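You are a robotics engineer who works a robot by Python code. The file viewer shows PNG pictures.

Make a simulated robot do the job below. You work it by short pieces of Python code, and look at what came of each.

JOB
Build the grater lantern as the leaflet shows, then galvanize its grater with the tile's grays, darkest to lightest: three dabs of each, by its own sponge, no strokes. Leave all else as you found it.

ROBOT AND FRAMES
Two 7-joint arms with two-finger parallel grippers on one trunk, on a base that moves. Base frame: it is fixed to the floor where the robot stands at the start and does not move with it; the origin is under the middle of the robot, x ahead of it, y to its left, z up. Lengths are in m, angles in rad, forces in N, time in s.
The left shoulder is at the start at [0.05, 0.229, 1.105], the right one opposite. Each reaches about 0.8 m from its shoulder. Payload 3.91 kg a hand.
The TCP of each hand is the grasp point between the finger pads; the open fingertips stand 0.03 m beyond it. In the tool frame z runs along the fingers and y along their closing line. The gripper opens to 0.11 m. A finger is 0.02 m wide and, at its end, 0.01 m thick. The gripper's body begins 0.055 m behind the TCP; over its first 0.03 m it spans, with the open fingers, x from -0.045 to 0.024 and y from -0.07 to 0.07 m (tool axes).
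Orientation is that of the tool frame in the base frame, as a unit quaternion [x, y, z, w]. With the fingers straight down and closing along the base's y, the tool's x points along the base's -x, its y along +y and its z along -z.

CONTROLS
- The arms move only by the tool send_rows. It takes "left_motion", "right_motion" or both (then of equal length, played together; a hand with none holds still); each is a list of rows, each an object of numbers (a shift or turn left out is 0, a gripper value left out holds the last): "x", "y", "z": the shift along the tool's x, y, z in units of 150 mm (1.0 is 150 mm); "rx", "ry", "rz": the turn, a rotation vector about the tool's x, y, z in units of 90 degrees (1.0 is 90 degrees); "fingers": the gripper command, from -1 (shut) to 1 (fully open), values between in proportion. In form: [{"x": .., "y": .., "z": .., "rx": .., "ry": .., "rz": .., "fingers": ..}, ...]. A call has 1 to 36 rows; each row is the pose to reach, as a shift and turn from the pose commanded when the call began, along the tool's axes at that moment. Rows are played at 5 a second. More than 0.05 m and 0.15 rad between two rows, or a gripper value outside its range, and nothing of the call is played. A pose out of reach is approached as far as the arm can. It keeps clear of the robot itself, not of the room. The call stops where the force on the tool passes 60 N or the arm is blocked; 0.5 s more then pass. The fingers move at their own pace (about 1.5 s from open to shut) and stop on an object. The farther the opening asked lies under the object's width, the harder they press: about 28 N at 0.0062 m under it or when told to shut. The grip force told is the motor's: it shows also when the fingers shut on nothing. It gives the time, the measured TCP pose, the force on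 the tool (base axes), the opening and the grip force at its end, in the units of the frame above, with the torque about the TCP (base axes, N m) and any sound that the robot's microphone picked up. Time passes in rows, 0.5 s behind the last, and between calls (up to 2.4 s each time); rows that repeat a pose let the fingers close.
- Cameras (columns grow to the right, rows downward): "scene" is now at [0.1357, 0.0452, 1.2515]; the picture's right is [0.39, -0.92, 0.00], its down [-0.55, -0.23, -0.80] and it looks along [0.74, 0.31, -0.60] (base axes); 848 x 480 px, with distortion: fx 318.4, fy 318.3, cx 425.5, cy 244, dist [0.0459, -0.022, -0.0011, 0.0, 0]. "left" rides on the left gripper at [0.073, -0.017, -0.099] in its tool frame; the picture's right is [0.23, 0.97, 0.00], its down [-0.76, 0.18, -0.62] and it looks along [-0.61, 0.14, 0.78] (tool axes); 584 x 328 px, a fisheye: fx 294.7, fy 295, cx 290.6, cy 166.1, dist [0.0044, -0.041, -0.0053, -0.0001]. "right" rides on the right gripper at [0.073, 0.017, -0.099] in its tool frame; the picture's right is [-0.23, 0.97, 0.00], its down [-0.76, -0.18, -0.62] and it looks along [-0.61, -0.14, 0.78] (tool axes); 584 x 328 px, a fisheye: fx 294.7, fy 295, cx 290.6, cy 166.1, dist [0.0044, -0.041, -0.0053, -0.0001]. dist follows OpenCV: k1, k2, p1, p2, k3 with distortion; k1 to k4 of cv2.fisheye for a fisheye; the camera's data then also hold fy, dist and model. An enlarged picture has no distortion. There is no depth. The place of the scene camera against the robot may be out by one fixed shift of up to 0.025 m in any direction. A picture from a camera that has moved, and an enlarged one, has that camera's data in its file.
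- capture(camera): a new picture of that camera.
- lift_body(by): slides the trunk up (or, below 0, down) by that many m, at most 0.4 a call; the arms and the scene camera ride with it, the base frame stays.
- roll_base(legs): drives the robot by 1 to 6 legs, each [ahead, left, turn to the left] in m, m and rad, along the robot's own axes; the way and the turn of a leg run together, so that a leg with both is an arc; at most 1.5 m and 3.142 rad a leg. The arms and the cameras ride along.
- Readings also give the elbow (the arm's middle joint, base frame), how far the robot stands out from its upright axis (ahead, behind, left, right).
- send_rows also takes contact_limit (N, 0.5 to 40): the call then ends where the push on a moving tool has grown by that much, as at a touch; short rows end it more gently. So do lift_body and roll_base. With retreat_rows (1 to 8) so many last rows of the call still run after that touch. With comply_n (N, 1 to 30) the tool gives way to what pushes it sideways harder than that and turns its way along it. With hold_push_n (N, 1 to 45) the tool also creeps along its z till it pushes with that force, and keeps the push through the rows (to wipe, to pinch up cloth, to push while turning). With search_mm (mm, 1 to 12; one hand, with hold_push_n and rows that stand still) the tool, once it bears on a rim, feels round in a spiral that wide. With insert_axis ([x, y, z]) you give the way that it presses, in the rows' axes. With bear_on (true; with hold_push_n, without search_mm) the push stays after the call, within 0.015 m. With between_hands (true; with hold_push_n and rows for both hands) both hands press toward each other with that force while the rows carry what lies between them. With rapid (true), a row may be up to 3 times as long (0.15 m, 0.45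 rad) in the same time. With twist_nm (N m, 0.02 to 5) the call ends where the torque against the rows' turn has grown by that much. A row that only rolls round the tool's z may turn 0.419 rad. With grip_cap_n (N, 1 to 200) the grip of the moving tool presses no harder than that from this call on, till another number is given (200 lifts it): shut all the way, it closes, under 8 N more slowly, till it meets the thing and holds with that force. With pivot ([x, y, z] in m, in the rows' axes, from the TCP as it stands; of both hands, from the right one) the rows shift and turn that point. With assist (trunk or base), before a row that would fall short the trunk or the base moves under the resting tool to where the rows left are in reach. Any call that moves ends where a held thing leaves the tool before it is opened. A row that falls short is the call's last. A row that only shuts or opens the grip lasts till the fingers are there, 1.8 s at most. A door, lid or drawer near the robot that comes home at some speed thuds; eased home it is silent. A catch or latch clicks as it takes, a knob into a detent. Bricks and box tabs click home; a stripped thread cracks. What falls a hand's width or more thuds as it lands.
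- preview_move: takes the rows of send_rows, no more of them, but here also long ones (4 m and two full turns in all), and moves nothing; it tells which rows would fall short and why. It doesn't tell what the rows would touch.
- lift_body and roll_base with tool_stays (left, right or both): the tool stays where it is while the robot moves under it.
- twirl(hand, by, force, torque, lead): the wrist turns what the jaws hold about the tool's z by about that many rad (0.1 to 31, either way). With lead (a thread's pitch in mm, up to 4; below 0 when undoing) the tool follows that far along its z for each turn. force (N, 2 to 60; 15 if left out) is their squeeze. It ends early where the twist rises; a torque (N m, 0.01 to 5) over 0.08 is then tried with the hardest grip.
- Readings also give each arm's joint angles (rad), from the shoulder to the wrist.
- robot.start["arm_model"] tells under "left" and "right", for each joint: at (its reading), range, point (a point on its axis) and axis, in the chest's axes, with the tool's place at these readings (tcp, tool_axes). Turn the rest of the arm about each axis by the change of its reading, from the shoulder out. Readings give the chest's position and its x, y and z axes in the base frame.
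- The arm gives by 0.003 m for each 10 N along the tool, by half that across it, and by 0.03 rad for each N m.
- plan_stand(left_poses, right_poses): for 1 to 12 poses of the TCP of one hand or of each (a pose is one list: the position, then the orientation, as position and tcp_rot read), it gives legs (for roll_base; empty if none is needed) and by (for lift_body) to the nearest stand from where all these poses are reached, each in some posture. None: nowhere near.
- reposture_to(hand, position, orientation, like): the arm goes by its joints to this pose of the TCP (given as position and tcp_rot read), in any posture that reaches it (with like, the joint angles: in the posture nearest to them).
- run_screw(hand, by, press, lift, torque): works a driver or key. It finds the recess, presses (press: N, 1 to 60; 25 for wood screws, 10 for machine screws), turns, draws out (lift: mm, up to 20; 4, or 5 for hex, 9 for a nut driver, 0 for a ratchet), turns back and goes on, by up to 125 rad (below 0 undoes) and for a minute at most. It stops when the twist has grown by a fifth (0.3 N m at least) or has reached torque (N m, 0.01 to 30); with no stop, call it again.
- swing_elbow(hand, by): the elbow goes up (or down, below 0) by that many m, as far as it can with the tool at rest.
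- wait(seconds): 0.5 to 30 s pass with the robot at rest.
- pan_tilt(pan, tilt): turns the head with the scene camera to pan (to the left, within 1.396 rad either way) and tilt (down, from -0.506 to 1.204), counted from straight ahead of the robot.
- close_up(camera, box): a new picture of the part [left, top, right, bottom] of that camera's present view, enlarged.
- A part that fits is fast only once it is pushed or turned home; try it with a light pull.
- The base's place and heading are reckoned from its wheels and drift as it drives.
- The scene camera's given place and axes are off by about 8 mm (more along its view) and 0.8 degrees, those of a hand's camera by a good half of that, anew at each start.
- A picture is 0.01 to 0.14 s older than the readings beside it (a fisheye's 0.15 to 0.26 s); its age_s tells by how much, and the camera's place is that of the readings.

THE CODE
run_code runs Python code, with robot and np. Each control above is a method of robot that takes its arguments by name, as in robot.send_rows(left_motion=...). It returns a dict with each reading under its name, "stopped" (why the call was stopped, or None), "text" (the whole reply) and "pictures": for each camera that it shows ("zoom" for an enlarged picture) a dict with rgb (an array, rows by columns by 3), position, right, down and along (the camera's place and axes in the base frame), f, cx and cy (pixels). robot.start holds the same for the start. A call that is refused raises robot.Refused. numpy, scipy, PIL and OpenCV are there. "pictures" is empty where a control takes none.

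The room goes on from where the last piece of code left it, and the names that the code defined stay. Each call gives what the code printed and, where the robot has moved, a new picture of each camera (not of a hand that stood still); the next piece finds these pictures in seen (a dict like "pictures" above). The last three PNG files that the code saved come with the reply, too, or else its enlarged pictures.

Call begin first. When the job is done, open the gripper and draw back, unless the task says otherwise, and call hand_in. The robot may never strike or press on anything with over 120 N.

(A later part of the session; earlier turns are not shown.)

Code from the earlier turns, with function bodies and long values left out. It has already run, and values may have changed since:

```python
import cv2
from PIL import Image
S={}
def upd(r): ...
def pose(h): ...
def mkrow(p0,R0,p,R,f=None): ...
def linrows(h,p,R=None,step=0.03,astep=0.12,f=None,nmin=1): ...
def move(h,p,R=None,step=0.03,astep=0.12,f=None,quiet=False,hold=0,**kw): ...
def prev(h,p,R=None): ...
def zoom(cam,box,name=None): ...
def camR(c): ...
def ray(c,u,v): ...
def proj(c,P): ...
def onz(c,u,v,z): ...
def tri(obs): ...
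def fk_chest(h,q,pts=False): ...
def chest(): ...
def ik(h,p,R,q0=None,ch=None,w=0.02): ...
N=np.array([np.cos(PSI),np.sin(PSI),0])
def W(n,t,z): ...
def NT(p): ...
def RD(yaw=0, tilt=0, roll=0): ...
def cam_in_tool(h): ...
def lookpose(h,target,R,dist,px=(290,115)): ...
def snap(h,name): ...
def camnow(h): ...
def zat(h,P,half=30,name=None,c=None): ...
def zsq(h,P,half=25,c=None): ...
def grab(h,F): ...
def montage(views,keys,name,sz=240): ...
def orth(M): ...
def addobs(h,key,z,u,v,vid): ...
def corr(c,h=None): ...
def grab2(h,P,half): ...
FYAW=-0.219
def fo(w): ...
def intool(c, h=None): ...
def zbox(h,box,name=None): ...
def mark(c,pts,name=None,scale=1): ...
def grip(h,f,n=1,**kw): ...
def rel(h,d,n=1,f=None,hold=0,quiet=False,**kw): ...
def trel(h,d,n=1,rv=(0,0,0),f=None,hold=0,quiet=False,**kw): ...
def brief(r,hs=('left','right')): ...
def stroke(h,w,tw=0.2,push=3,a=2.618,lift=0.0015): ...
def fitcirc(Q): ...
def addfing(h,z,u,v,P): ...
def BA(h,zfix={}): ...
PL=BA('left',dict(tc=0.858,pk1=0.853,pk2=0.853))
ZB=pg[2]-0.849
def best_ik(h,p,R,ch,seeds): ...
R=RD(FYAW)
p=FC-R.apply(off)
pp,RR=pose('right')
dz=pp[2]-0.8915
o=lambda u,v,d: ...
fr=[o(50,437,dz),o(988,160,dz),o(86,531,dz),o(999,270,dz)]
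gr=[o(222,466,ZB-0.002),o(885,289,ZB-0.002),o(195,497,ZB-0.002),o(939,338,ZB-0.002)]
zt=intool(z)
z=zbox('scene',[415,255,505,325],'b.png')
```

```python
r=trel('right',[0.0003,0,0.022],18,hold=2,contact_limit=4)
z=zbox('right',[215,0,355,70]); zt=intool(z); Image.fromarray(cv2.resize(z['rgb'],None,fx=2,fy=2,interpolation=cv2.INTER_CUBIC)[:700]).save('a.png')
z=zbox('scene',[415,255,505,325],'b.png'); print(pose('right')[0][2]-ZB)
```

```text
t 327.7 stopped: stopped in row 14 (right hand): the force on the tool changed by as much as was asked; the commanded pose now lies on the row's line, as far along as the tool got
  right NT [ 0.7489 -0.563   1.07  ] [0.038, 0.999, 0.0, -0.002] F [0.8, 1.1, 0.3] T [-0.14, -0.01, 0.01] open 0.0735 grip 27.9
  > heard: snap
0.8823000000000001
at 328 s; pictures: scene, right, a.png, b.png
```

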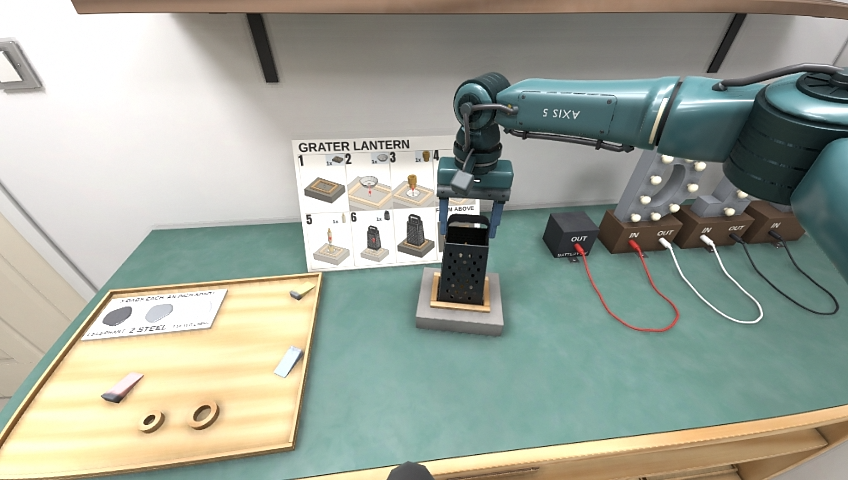

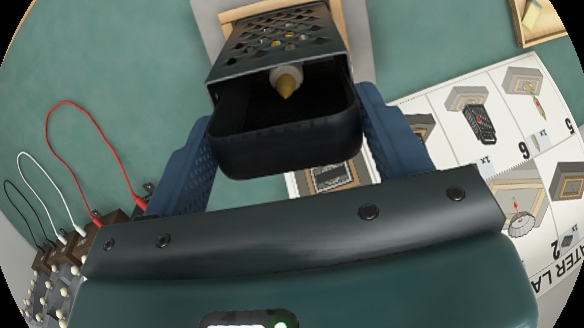

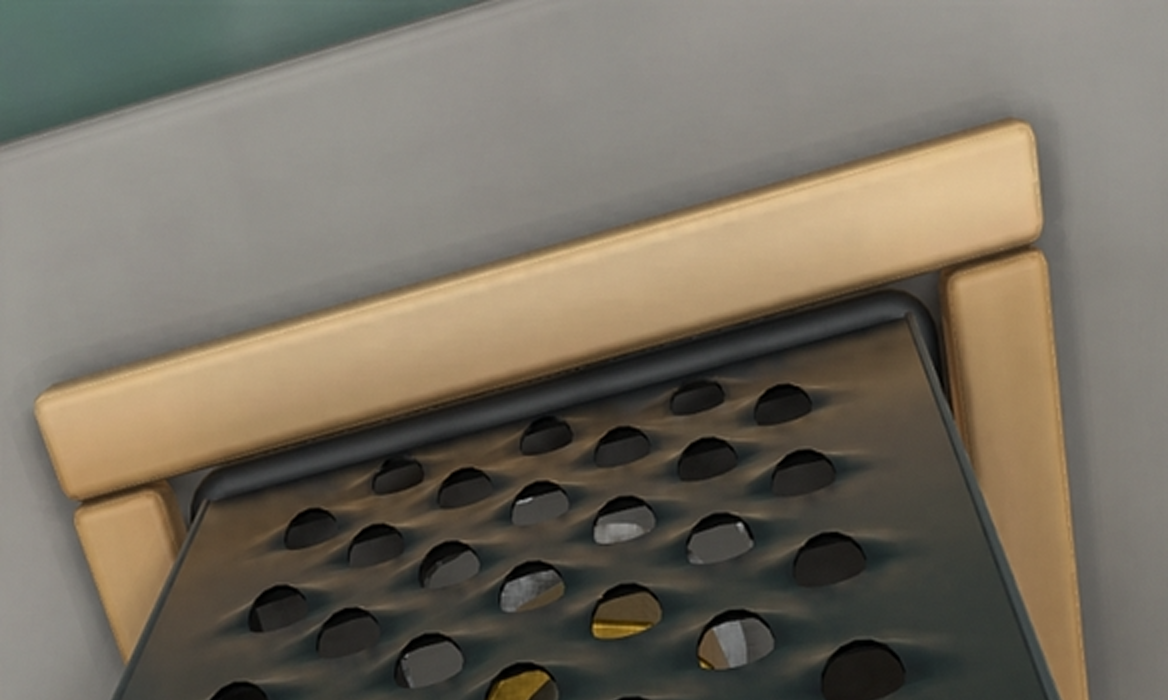

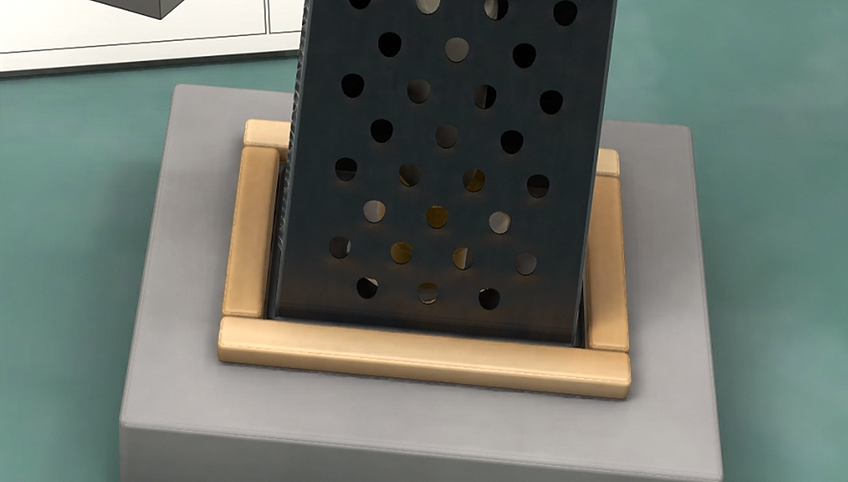

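```python
r=trel('right',[0,0,0.006],8,contact_limit=8,hold=1)
r=trel('right',[0,0,-0.005],10,contact_limit=5,hold=2)
r=upd(robot.wait(seconds=0.6)); brief(r,('right',)); print(r.get('right_mean force'))
z=zbox('scene',[415,255,505,325],'b.png')
```

```text
t 329.7 stopped: stopped in row 8 (right hand): the force on the tool changed by as much as was asked; the commanded pose now lies on the row's line, as far along as the tool got
  right NT [ 0.7489 -0.5631  1.07  ] [0.038, 0.999, 0.0, -0.002] F [1.6, 2.2, -0.8] T [-0.09, -0.04, -0.05] open 0.0735 grip 27.7
t 331.8 stopped: stopped in row 8 (right hand): the force on the tool changed by as much as was asked; the commanded pose now lies on the row's line, as far along as the tool got
  right NT [ 0.7489 -0.563   1.07  ] [0.038, 0.999, 0.0, -0.002] F [-0.7, 0.7, -1.8] T [-0.02, -0.05, 0.09] open 0.0735 grip 27.5
t 332.4 stopped: None
  right NT [ 0.7489 -0.5631  1.07  ] [0.038, 0.999, 0.0, -0.002] F [-0.1, 3.3, -2.7] T [-0.09, -0.06, -0.01] open 0.0735 grip 28.3
[0.07, 2.25, -2.45]
at 332 s; pictures: scene, b.png
```

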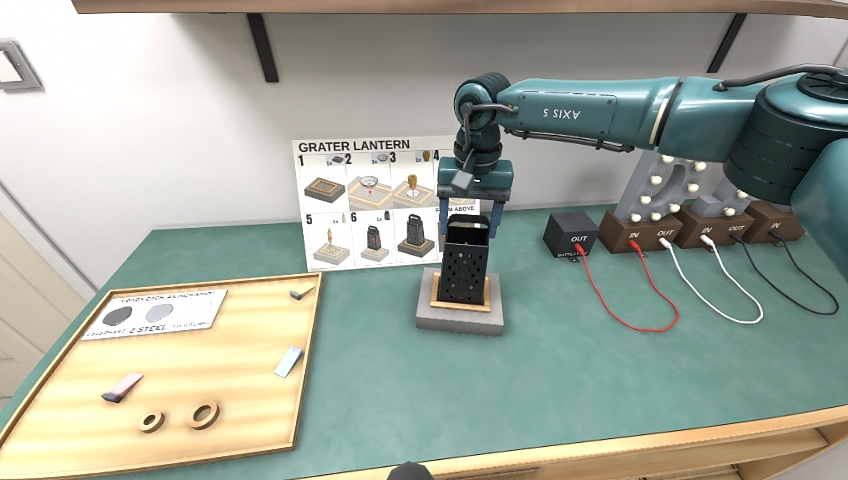

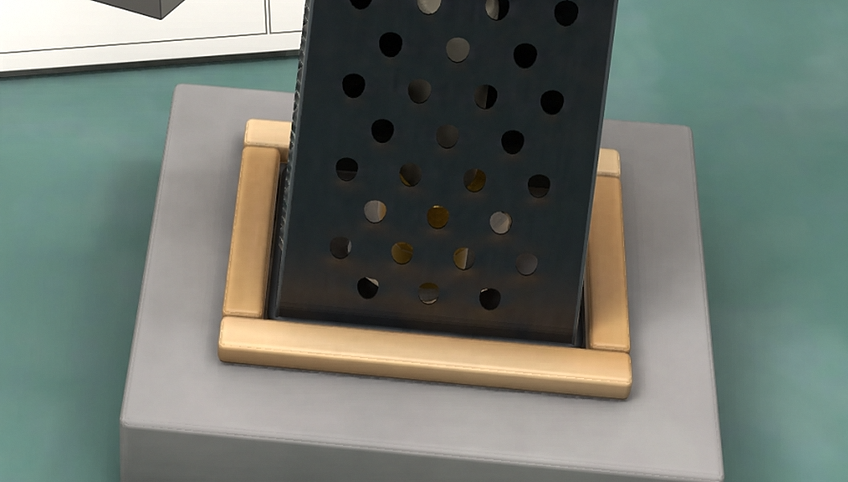

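```python
r=trel('right',[0,0,0.0005],1,f=1,hold=2)
r=trel('right',[0,0,-0.08],4,quiet=True)
GRC=W(0.7489,-0.563,0)+RD(FYAW).apply([-0.0008,0.0005,0]); print(NT(GRC))
prev('right',W(0.58,-0.78,1.2),RD(0))
r=move('right',W(0.58,-0.78,1.2),RD(0),quiet=True); print(S['right_joint angles'])
r=upd(robot.lift_body(by=-0.06)); brief(r); print(NT(chest()[0]),S['left_joint angles'],S['left_elbow'])
z=zbox('scene',[380,170,550,330],'b.png')
r=upd(robot.pan_tilt(pan=0.35,tilt=0.7))
```

```text
t 333.8 stopped: None
  right NT [ 0.7492 -0.5635  1.0701] [0.038, 0.999, 0.0, -0.002] F [0.9, -0.7, 0.4] T [-0.02, -0.03, -0.02] open 0.1096 grip 0.0
[ 0.7498 -0.5627  0.    ]
every row is in reach
[2.089, 1.216, -1.719, 1.899, -1.292, 1.831, -2.443]
t 338.8 stopped: None
  left NT [0.4802 0.0226 1.1624] [-0.164, 0.987, 0.0, -0.002] F [0.6, -0.7, 0.0] T [-0.01, 0.02, 0.01] open 0.1102 grip 0.0
  right NT [ 0.5795 -0.7812  1.137 ] [-0.07, 0.998, -0.001, 0.001] F [0.0, -0.7, 0.9] T [0.01, -0.01, 0.0] open 0.1096 grip 0.0
[ 0.1845 -0.4401  1.1845] [0.74, 1.787, -0.3, 1.943, -1.239, 1.925, -2.628] [0.1939, 0.1192, 1.2436]
at 340 s; pictures: scene, right, left, b.png
```

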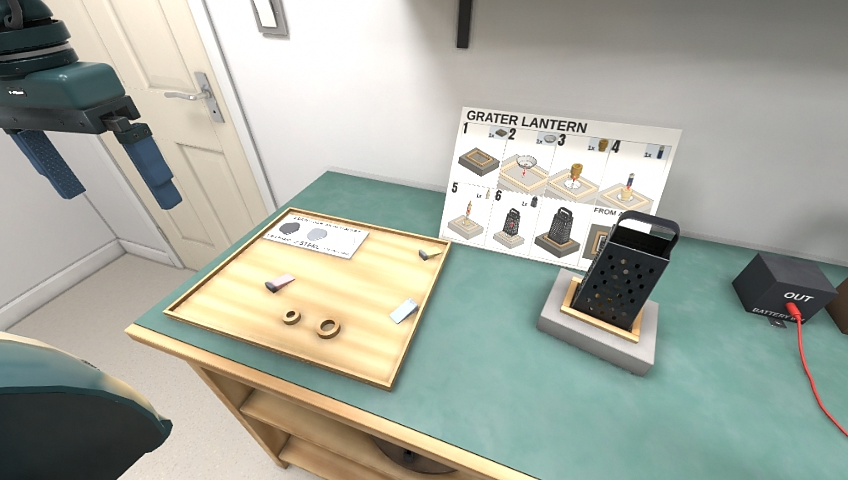

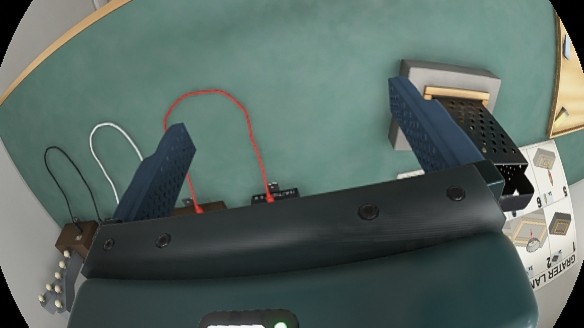

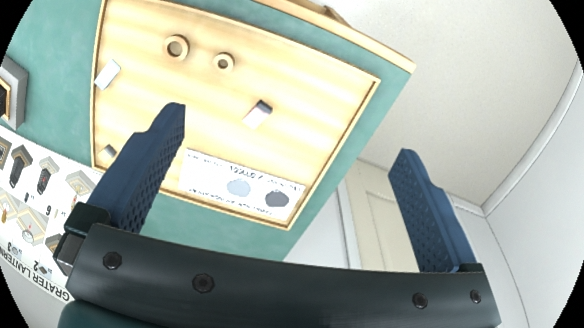

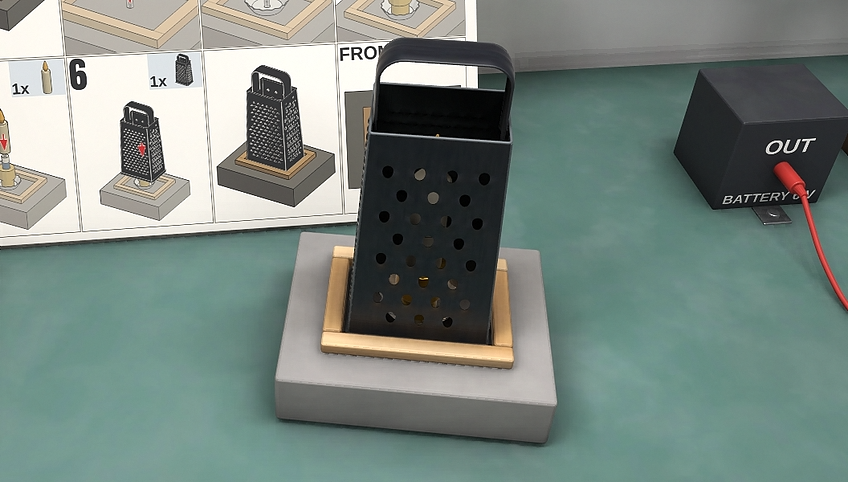

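```python
def goto(h,p,R,step=0.03,astep=0.14,f=None,hold=2,quiet=True,check=True,**kw):
    rows=linrows(h,p,R,step,astep,f)
    if check:
        t=robot.preview_move(**{h+'_motion':rows[:36]})['text']
        assert 'every row is in reach' in t,t
    return move(h,p,R,step,astep,f,quiet,hold,**kw)
K0=W(0.632,0.028,0.857)
kv=[]
for yaw in(0.0,1.3,2.6):
    p=lookpose('left',K0,RD(yaw),0.21,(290,115))
    r=goto('left',p,RD(yaw),f=fo(0.07),hold=3); print(NT(p),S['left_joint angles'])
    kv.append(zsq('left',K0,48))
Image.fromarray(np.hstack([z['rgb'] for z in kv])).save('a.png')
```

```text
[0.607  0.0224 0.9424] [0.607, 1.241, -0.545, 1.658, -1.831, 1.682, -2.889]
[0.6307 0.0024 0.9424] [0.639, 1.091, -0.478, 1.609, -1.955, 1.787, -1.585]
[0.6563 0.02   0.9424] [0.733, 1.021, -0.504, 1.452, -2.016, 1.805, -0.387]
at 348 s; pictures: scene, left, a.png
```

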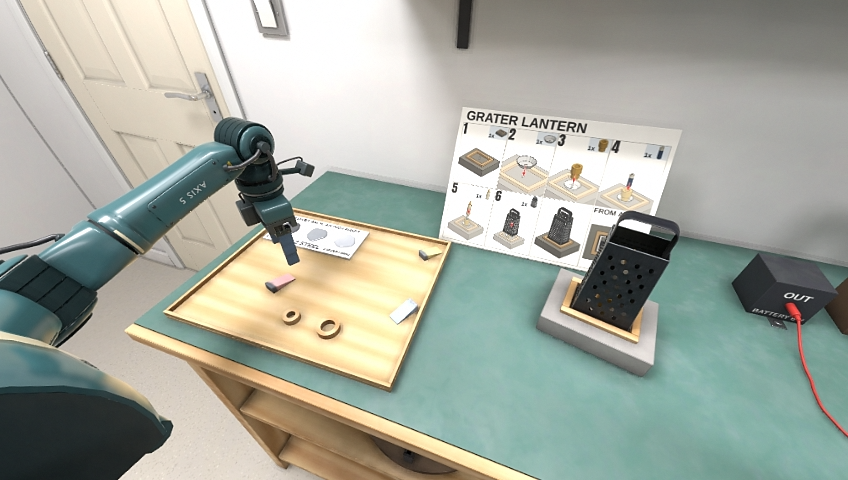

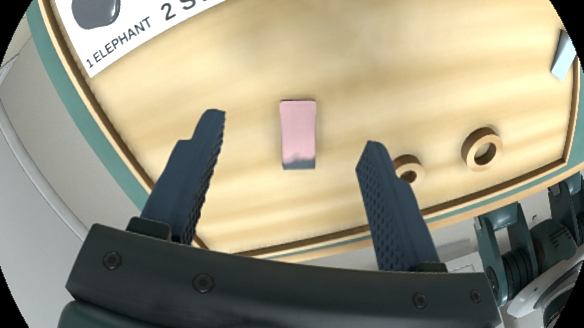

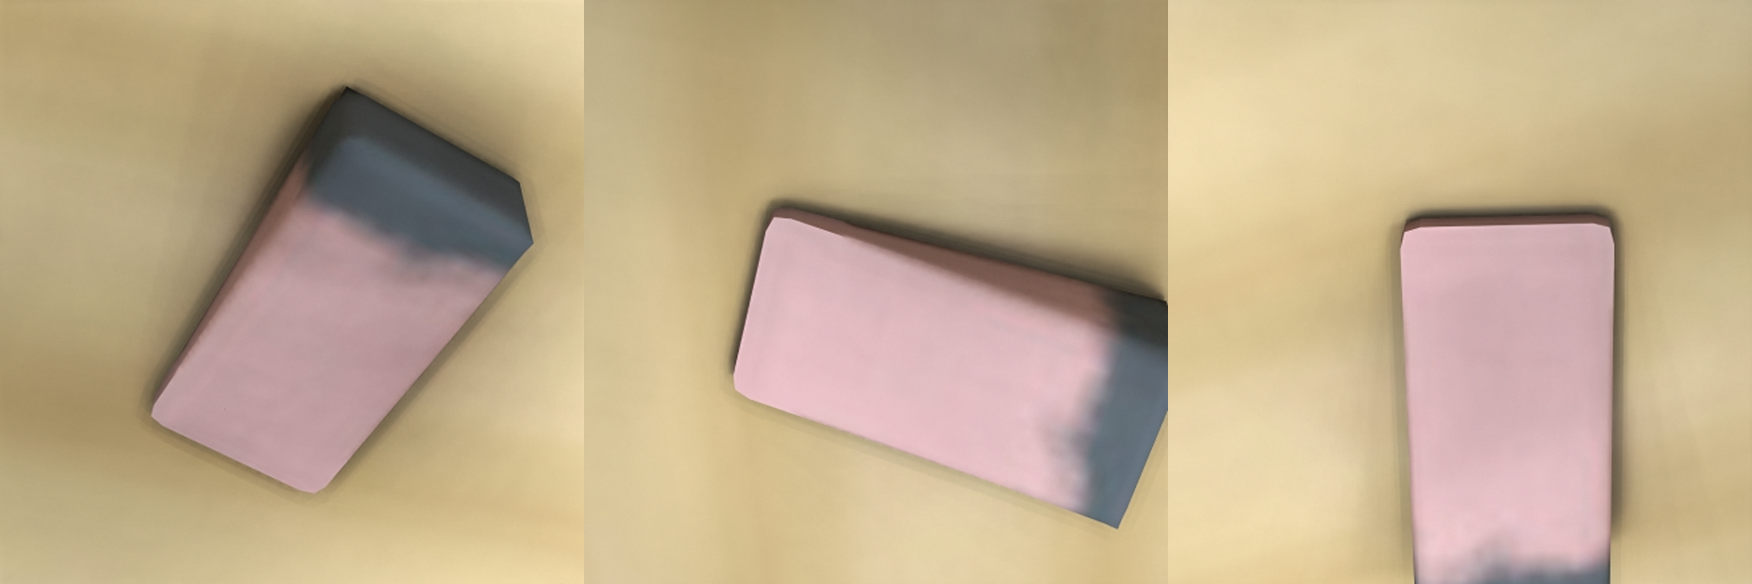

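```python
k=[corr(z) for z in kv]; c=corr(camnow('left'),'left')
for n_,ob in dict(e1=[(k[0],149,414),(k[1],188,213),(k[2],446,226)],e2=[(k[0],317,497),(k[1],147,391),(k[2],233,229)],t2=[(k[0],533,243),(k[1],534,528),(c,283,169)],b1=[(k[0],347,86),(k[1],583,301)]).items():
    P,e=tri(ob); print(n_,NT(P),e); PL['p'+n_]=P
print('b2',NT(onz(k[0],520,182,PL['pb1'][2])))
z=zbox('left',[250,85,350,185],'a.png'); kz=corr(z)
z=zbox('scene',[255,262,305,302],'b.png')
```

```text
e1 [0.645  0.0088 0.8502] [0.0009, 0.0012, 0.0008]
e2 [0.6522 0.0322 0.8502] [0.0008, 0.001, 0.0007]
t2 [0.6056 0.0456 0.8631] [0.0005, 0.0006, 0.0004]
b1 [0.5993 0.0239 0.8458] [0.0001, 0.0001]
b2 [0.6061 0.0466 0.8458]
at 348 s; pictures: a.png, b.png
```

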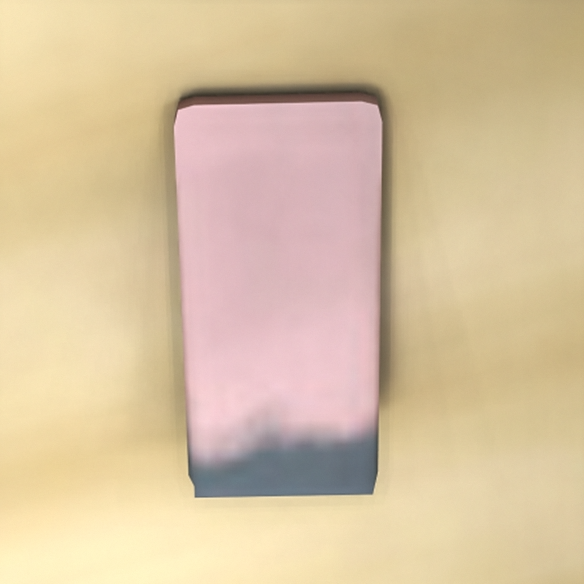

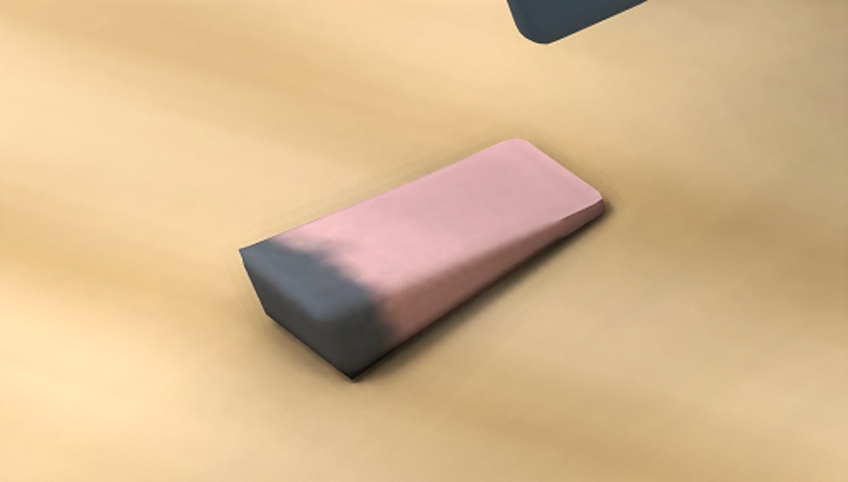

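```python
AL=0.7
def spose(face,yaw,ztray,back=0.0365,h=0.0305):
    a=W(np.cos(yaw),np.sin(yaw),0); p=np.array([face[0],face[1],0])-a*back; p[2]=ztray+h; return p,RD(yaw,AL)
PINK=(W(0.6026,0.035,0),2.836)
T0=W(0.775,0.045,0.855)
tl=[]
for yaw in(2.2,0.6):
    p=lookpose('left',T0,RD(yaw),0.27,(290,115)); p=p-0.02*N
    r=goto('left',p,RD(yaw),hold=3); print(NT(p),S['left_joint angles'])
    tl.append(zsq('left',T0,115))
Image.fromarray(np.hstack([z['rgb'] for z in tl])).save('a.png')
p,R=spose(*PINK,0.849); print(NT(p),ik('left',p,R))
```

```text
[0.796  0.0093 0.993 ] [1.384, 0.559, -0.792, 0.497, -2.244, 1.724, -1.126]
[0.7181 0.0051 0.993 ] [1.157, 0.913, -0.848, 1.19, -1.963, 1.829, -2.407]
[0.6374 0.024  0.8795] (array([ 1.4367,  0.7212, -1.9817,  0.801 , -1.4584,  1.8241, -0.2511]), np.float64(6.812652856381377e-06), np.float64(8.55304243340862e-05), array([0.4765, 0.0433, 1.1433]))
at 353 s; pictures: scene, left, a.png
```

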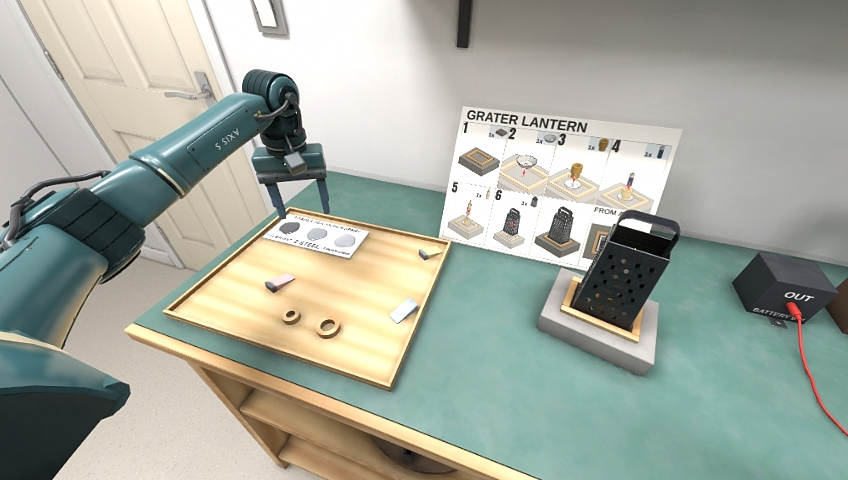

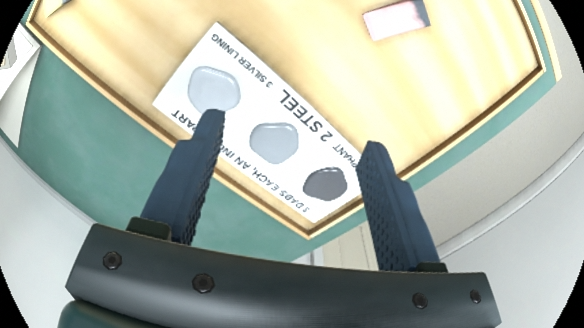

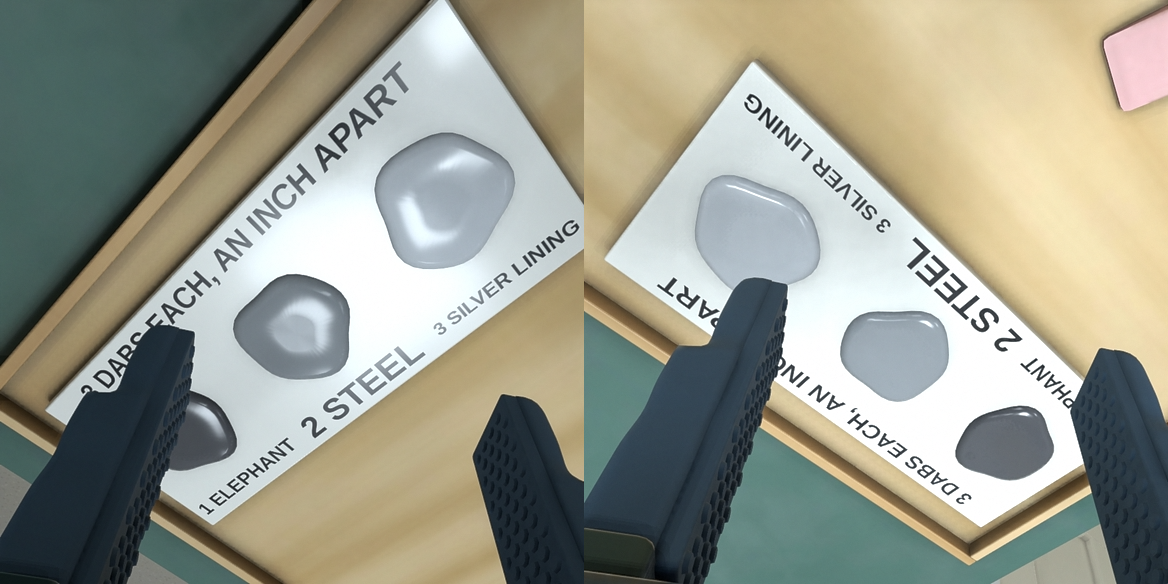

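```python
k=[corr(z) for z in tl]
P,e=tri([(k[0],45,408),(k[1],397,527)]);print(NT(P),e)
P2,e=tri([(k[0],295,327),(k[1],311,355)]);print(NT(P2),e)
P3,e=tri([(k[0],444,197),(k[1],173,234)]);print(NT(P3),e)
P1=onz(k[1],421,443,P2[2]);print(NT(P1),np.linalg.norm(onz(k[1],372,450,P2[2])-onz(k[1],470,445,P2[2])))
PUD=[P1,P2,P3]
r=goto('left',W(0.68,0.02,0.98),RD(2.0),f=fo(0.045))
p,R=spose(*PINK,0.849)
r=goto('left',p+[0,0,0.05],R,hold=3,quiet=False); print(S['left_joint angles'])
z=zbox('left',[230,20,370,160]); zc=corr(z); mark(zc,[PL['pe1'],PL['pe2'],PL['pt2']],'a.png',1.3);
```

```text
[0.8262 0.1628 0.8511] [0.0015, 0.0015]
[0.7811 0.0491 0.8512] [0.0011, 0.0011]
[ 0.7823 -0.027   0.8485] [0.001, 0.001]
[0.7779 0.1246 0.8512] 0.0488259371076159
t 357.8 stopped: None
  left NT [0.6382 0.0255 0.9297] [0.936, -0.082, -0.342, -0.028] F [0.5, 0.7, 0.4] T [-0.01, 0.0, 0.0] open 0.0449 grip 0.1
[1.395, 0.799, -1.653, 0.895, -1.684, 2.014, -0.229]
at 358 s; pictures: scene, left, a.png
```

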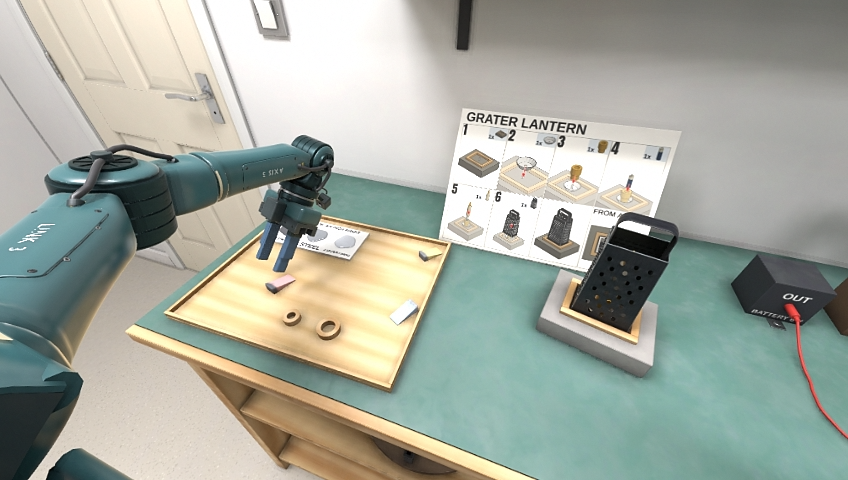

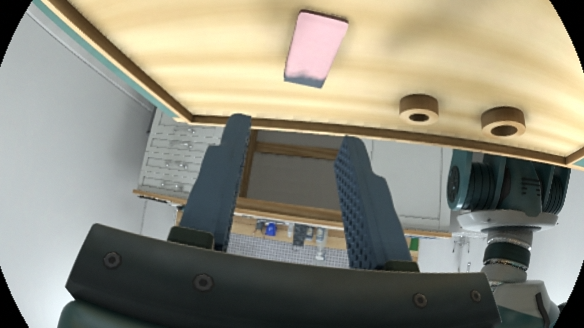

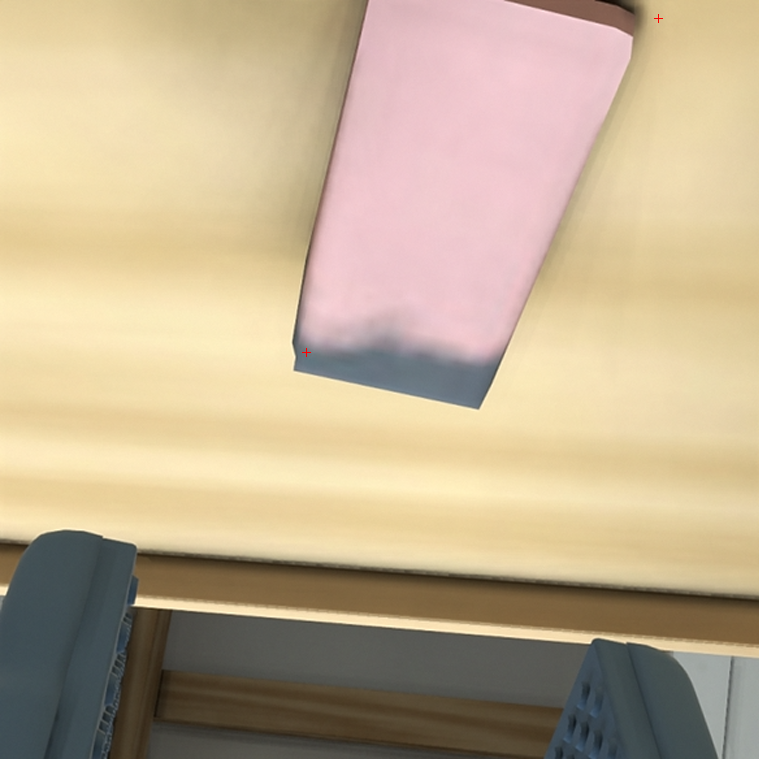

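```python
for i,pk_ in enumerate([dict(e1=(149,414),e2=(317,497),t2=(533,243),b1=(347,86)),dict(e1=(188,213),e2=(147,391),t2=(534,528),b1=(583,301)),dict(e1=(446,226),e2=(233,229))]):
    for k_,(u,v) in pk_.items(): addobs('left','s'+k_,kv[i],u,v,20+i)
addobs('left','st2',{**kz,'position':kv[2]['position'],**{}} if False else kv[2],*proj(kv[2],[onz(kv[2],0,0,0)])[0],22) if False else None
addobs('left','st2',z,294/1.3,371/1.3,23); addobs('left','se1',z,637/1.3,36/1.3,23)
for i,pk_ in enumerate([dict(tfl=(45,408),P2=(295,327),P3=(444,197)),dict(tfl=(397,527),P2=(311,355),P3=(173,234))]):
    for k_,(u,v) in pk_.items(): addobs('left',k_,tl[i],u,v,30+i)
PL2=BA('left',dict(tc=0.858,pk1=0.853,pk2=0.853,sb1=0.849))
```

```text
cal [-0.0016 -0.0081  0.003   0.0103 -0.0054  0.002 ] sd [0.0006 0.0005 0.0005 0.0029 0.0031 0.0028] cost 34.92055687351452 n 43
FL [0.5889 0.1538 1.0021] [0.0008 0.0014 0.0024]
FR [0.596  0.08   1.0016] [0.0008 0.0008 0.0016]
NL [0.5381 0.1492 1.0018] [0.0007 0.0008 0.0012]
NR [0.545  0.0755 1.0015] [0.0007 0.0007 0.0012]
P2 [0.7811 0.049  0.8512] [0.0009 0.0012 0.0023]
P3 [ 0.7822 -0.027   0.8485] [0.0009 0.0009 0.0023]
pk1 [0.6455 0.0075 0.8524] [0.0013 0.0011 0.0017]
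pk2 [0.6522 0.0306 0.8529] [0.0011 0.001  0.0018]
sb1 [0.5988 0.0234 0.849 ] [0.0007 0.0007 0.0012]
se1 [0.6448 0.0091 0.851 ] [0.0007 0.0006 0.001 ]
se2 [0.6521 0.0325 0.851 ] [0.0007 0.0007 0.0011]
st2 [0.6054 0.0455 0.8647] [0.0007 0.0006 0.001 ]
tb [0.465  0.2157 0.8394] [0.0015 0.002  0.0039]
tc [0.4939 0.1693 0.857 ] [0.0009 0.001  0.0016]
tfl [0.8265 0.1627 0.8512] [0.0011 0.0023 0.0026]
[[-0.0001 -0.0005 -0.0008 -0.0001 -0.     -0.0002]
 [ 0.0004  0.0002  0.0006  0.0004 -0.     -0.0001]
 [ 0.0003  0.0013 -0.      0.0002 -0.0003  0.    ]
 [-0.0006 -0.001   0.0006 -0.0004  0.0004  0.    ]
 [ 0.0004 -0.0003  0.0003 -0.     -0.0001 -0.    ]
 [-0.0011  0.0008  0.0004  0.0002  0.0002  0.0001]
 [ 0.0002  0.0005 -0.0001  0.0001 -0.     -0.    ]
 [ 0.0005 -0.0011 -0.0006 -0.0001 -0.0001  0.0002]
 [-0.0001  0.0007  0.0005  0.0003  0.0001 -0.    ]
 [ 0.0001 -0.0007 -0.0005 -0.0003  0.     -0.0001]]
at 358 s; pictures: none, as the robot has not moved
```

```python
p,R=spose(*PINK,0.849)
r=goto('left',p+[0,0,0.012],R,step=0.01,hold=2,quiet=False)
r=move('left',p+[0,0,-0.006],R,step=0.002,contact_limit=2.5)
z=zbox('left',[220,40,370,190]); zt=intool(z); 
FACE=np.array([-0.0141,0,0.040]); FN=np.array([-np.cos(AL),0,np.sin(AL)]); FU=np.array([-np.sin(AL),0,-np.cos(AL)])
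SPC=[FACE+FU*0.009+[0,sy*0.012,0] for sy in(-1,1)]+[FACE-FU*0.005-FN*0.0485+[0,sy*0.012,0] for sy in(-1,1)]
mark(zt,SPC,'a.png',1.3);
z=zbox('scene',[245,245,325,305],'b.png')
```

```text
t 359.1 stopped: None
  left NT [0.6362 0.024  0.8906] [0.936, -0.082, -0.342, -0.028] F [0.6, 0.2, 0.5] T [0.04, -0.02, 0.0] open 0.0449 grip 0.1
t 361.5 stopped: stopped in row 9 (left hand): the force on the tool changed by as much as was asked; the commanded pose now lies on the row's line, as far along as the tool got
  left NT [0.6381 0.0244 0.8767] [0.936, -0.079, -0.342, -0.03] F [0.3, -0.4, 1.0] T [-0.04, -0.01, 0.01] open 0.0449 grip 0.1
at 361 s; pictures: scene, left, a.png, b.png
```

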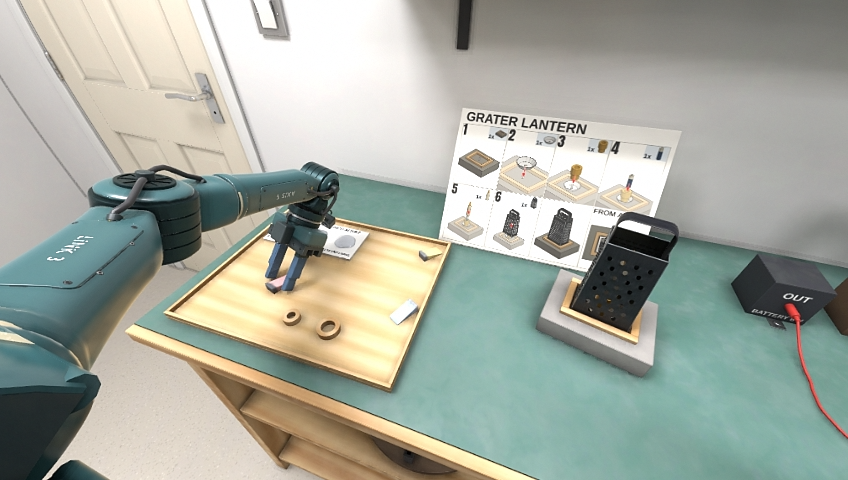

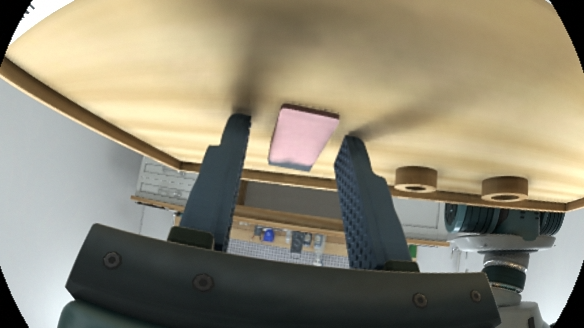

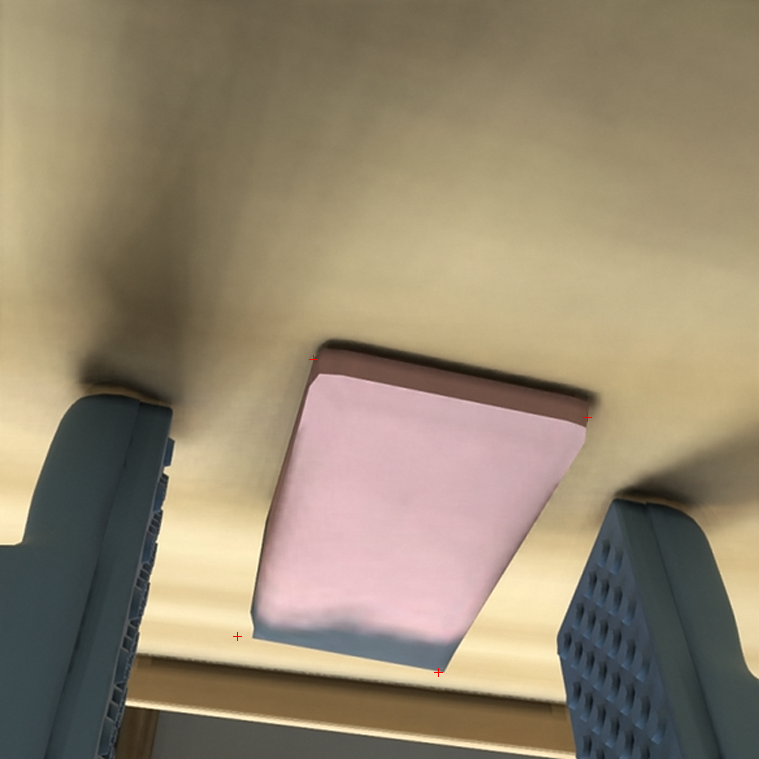

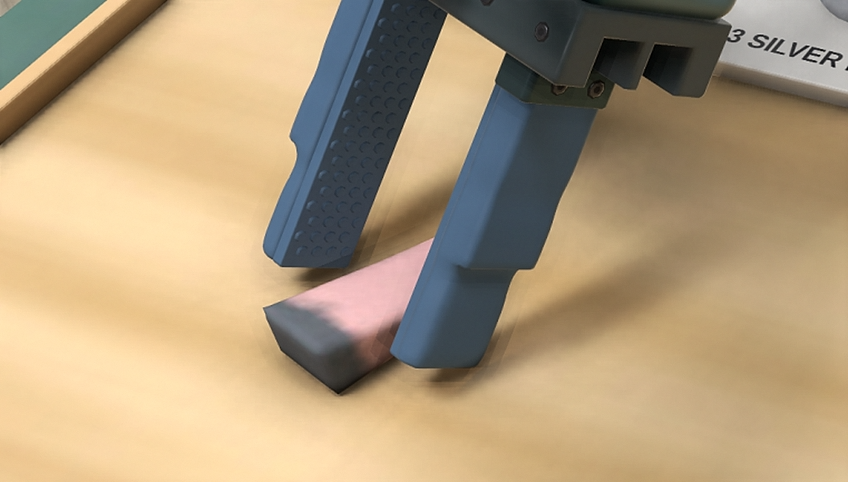

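```python
ZT=0.8477
r=rel('left',[0,0,0.001],hold=1)
r=grip('left',-1,3,grip_cap_n=8)
HOME={'pink':pose('left')}
r=rel('left',[0,0,0.04],4,hold=2)
z=zbox('left',[220,40,370,190]); zt=intool(z); mark(zt,SPC,'a.png',1.3);
z=zbox('scene',[235,220,325,290],'b.png')
```

```text
t 361.9 stopped: None
  left NT [0.639  0.0239 0.8784] [0.936, -0.079, -0.342, -0.03] F [0.2, 0.1, 1.2] T [0.0, 0.03, -0.01] open 0.0449 grip 0.0
t 365.5 stopped: None
  left NT [0.6393 0.0242 0.8796] [0.937, -0.078, -0.34, -0.032] F [0.4, 0.6, 4.6] T [-0.01, 0.07, 0.0] open 0.0038 grip 5.3
t 366.9 stopped: None
  left NT [0.6384 0.0245 0.9179] [0.936, -0.078, -0.341, -0.032] F [-0.3, -0.2, -0.1] T [0.02, 0.03, 0.05] open 0.0007 grip 26.7
at 368 s; pictures: scene, left, a.png, b.png
```

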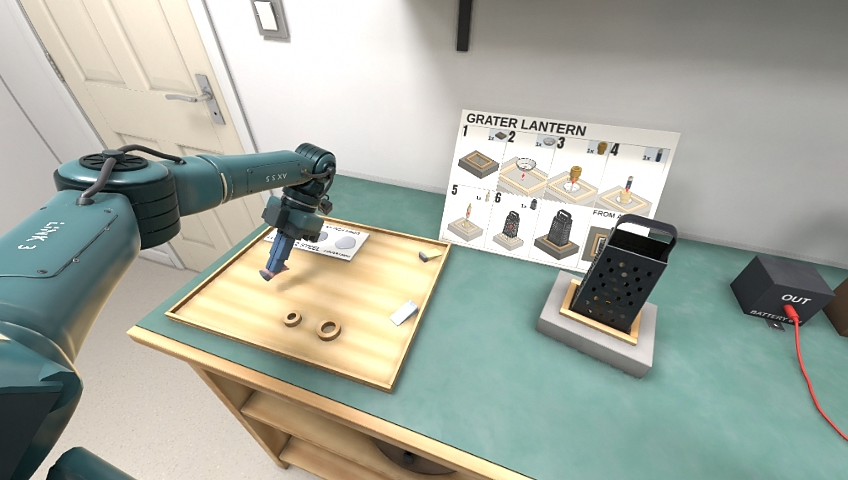

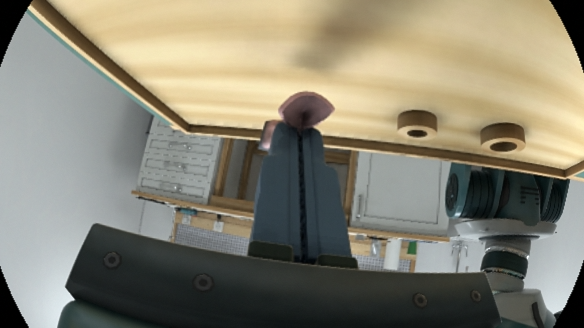

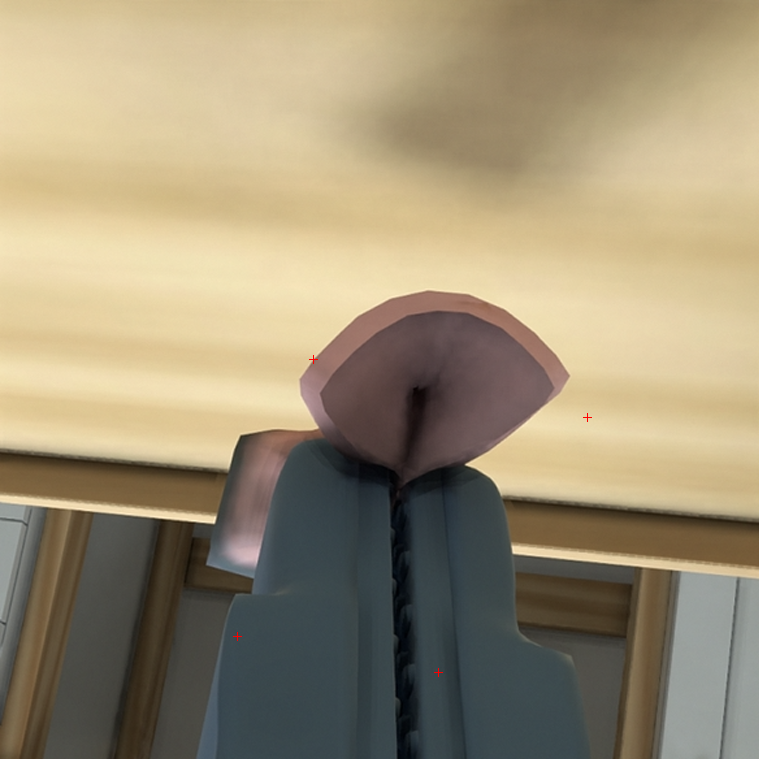

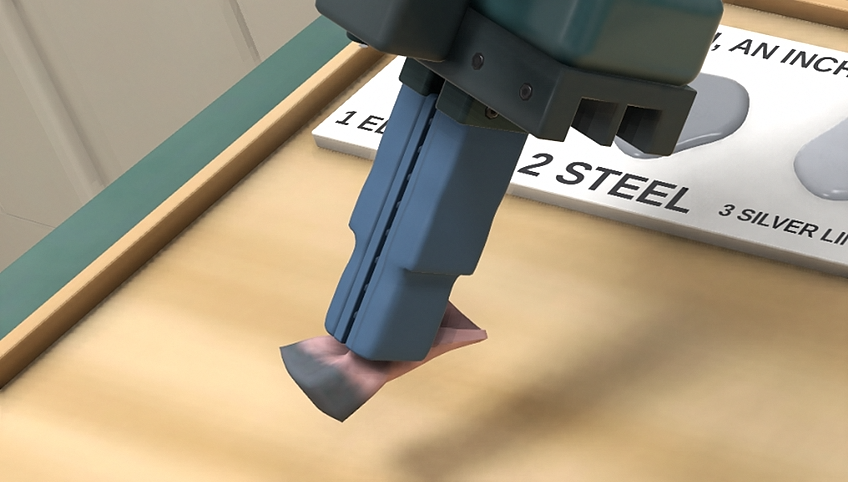

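```python
p,R=HOME['pink']
r=move('left',p+[0,0,0.003],R,step=0.008,hold=1,contact_limit=3)
for w_ in(0.008,0.016): r=trel('left',[0,0,0],1,f=fo(w_),hold=2,grip_cap_n=200)
z=zbox('left',[220,40,370,190]); zt=intool(z); mark(zt,SPC,'a.png',1.0);
r=trel('left',[0,0,0],1,f=fo(0.036),hold=4)
z=zbox('left',[220,40,370,190]); zt=intool(z); mark(zt,SPC,'c.png',1.0);
z=zbox('scene',[245,245,325,305],'b.png')
```

```text
t 372.4 stopped: None
  left NT [0.6382 0.024  0.8836] [0.936, -0.078, -0.341, -0.032] F [0.0, 1.1, 0.4] T [-0.01, 0.03, -0.04] open 0.0006 grip 26.7
t 373.8 stopped: None
  left NT [0.6383 0.0238 0.8835] [0.936, -0.079, -0.341, -0.033] F [-0.2, 0.9, 0.9] T [0.01, 0.02, 0.02] open 0.0089 grip 0.5
t 374.8 stopped: None
  left NT [0.6383 0.0238 0.8835] [0.936, -0.079, -0.341, -0.033] F [0.2, -0.2, 0.1] T [0.01, -0.02, 0.02] open 0.0156 grip 0.3
t 376.4 stopped: None
  left NT [0.6383 0.0238 0.8835] [0.936, -0.079, -0.341, -0.033] F [0.3, -0.8, -0.5] T [0.0, -0.01, -0.02] open 0.0359 grip 0.1
at 376 s; pictures: scene, left, a.png, c.png, b.png
```

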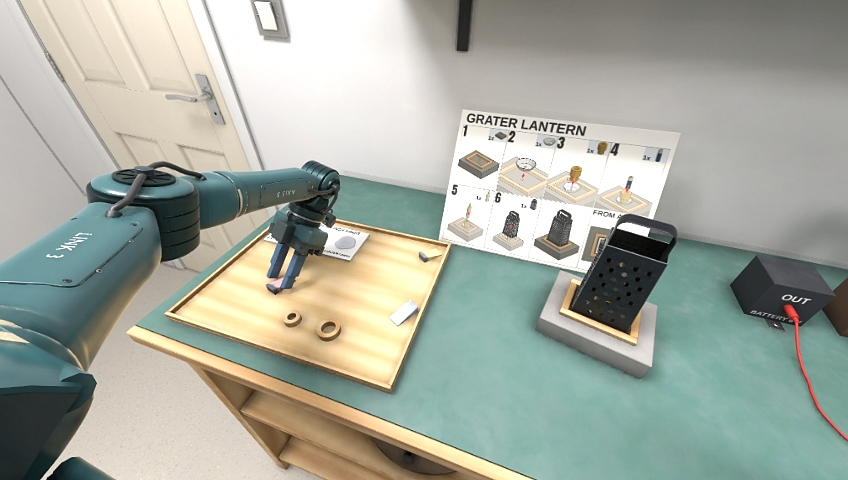

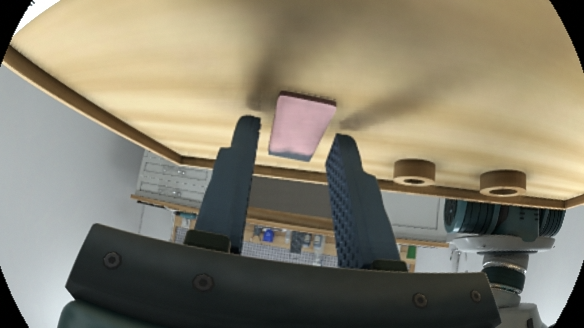

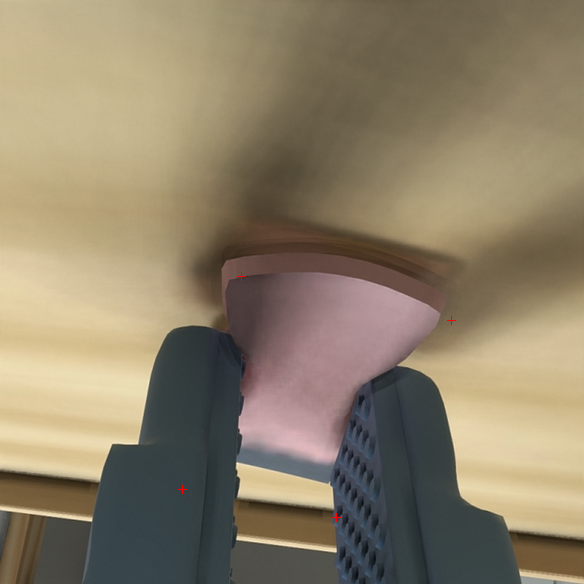

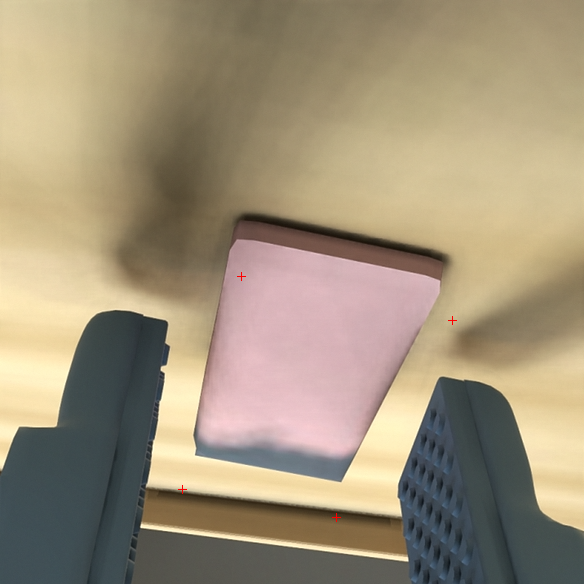

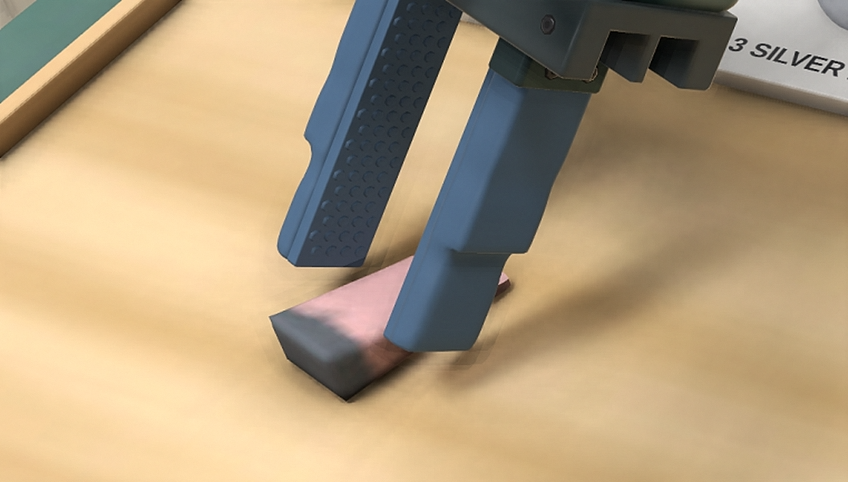

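```python
p,R=spose(*PINK,ZT,back=0.0365)
r=move('left',p+[0,0,-0.006],R,step=0.002,contact_limit=2.5)
r=rel('left',[0,0,0.0008],hold=1)
z=zbox('left',[220,40,370,190]); zt=intool(z); mark(zt,SPC,'c.png',1.0);
r=trel('left',[0,0,0],4,f=fo(0.012),hold=2)
HOME['pink']=pose('left')
r=rel('left',[0,0,0.04],4,hold=2)
z=zbox('left',[220,40,370,190]); zt=intool(z); mark(zt,SPC,'a.png',1.0);
z=zbox('scene',[235,220,325,290],'b.png')
```

```text
t 378.0 stopped: stopped in row 5 (left hand): the force on the tool changed by as much as was asked; the commanded pose now lies on the row's line, as far along as the tool got
  left NT [0.6398 0.0229 0.8774] [0.937, -0.079, -0.338, -0.029] F [-0.4, -0.2, -0.1] T [-0.02, 0.03, -0.01] open 0.0359 grip 0.2
t 378.4 stopped: None
  left NT [0.6393 0.0232 0.878 ] [0.938, -0.078, -0.338, -0.029] F [-1.1, -0.5, 0.2] T [0.01, 0.02, -0.05] open 0.0359 grip 0.1
t 380.2 stopped: None
  left NT [0.6394 0.023  0.8783] [0.938, -0.078, -0.338, -0.029] F [0.3, 0.8, 0.7] T [0.01, 0.0, -0.03] open 0.0123 grip 1.6
t 381.5 stopped: None
  left NT [0.6388 0.0239 0.9168] [0.938, -0.078, -0.338, -0.029] F [-0.9, 0.2, -0.4] T [0.0, -0.02, 0.03] open 0.0122 grip 1.0
at 382 s; pictures: scene, left, c.png, a.png, b.png
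```

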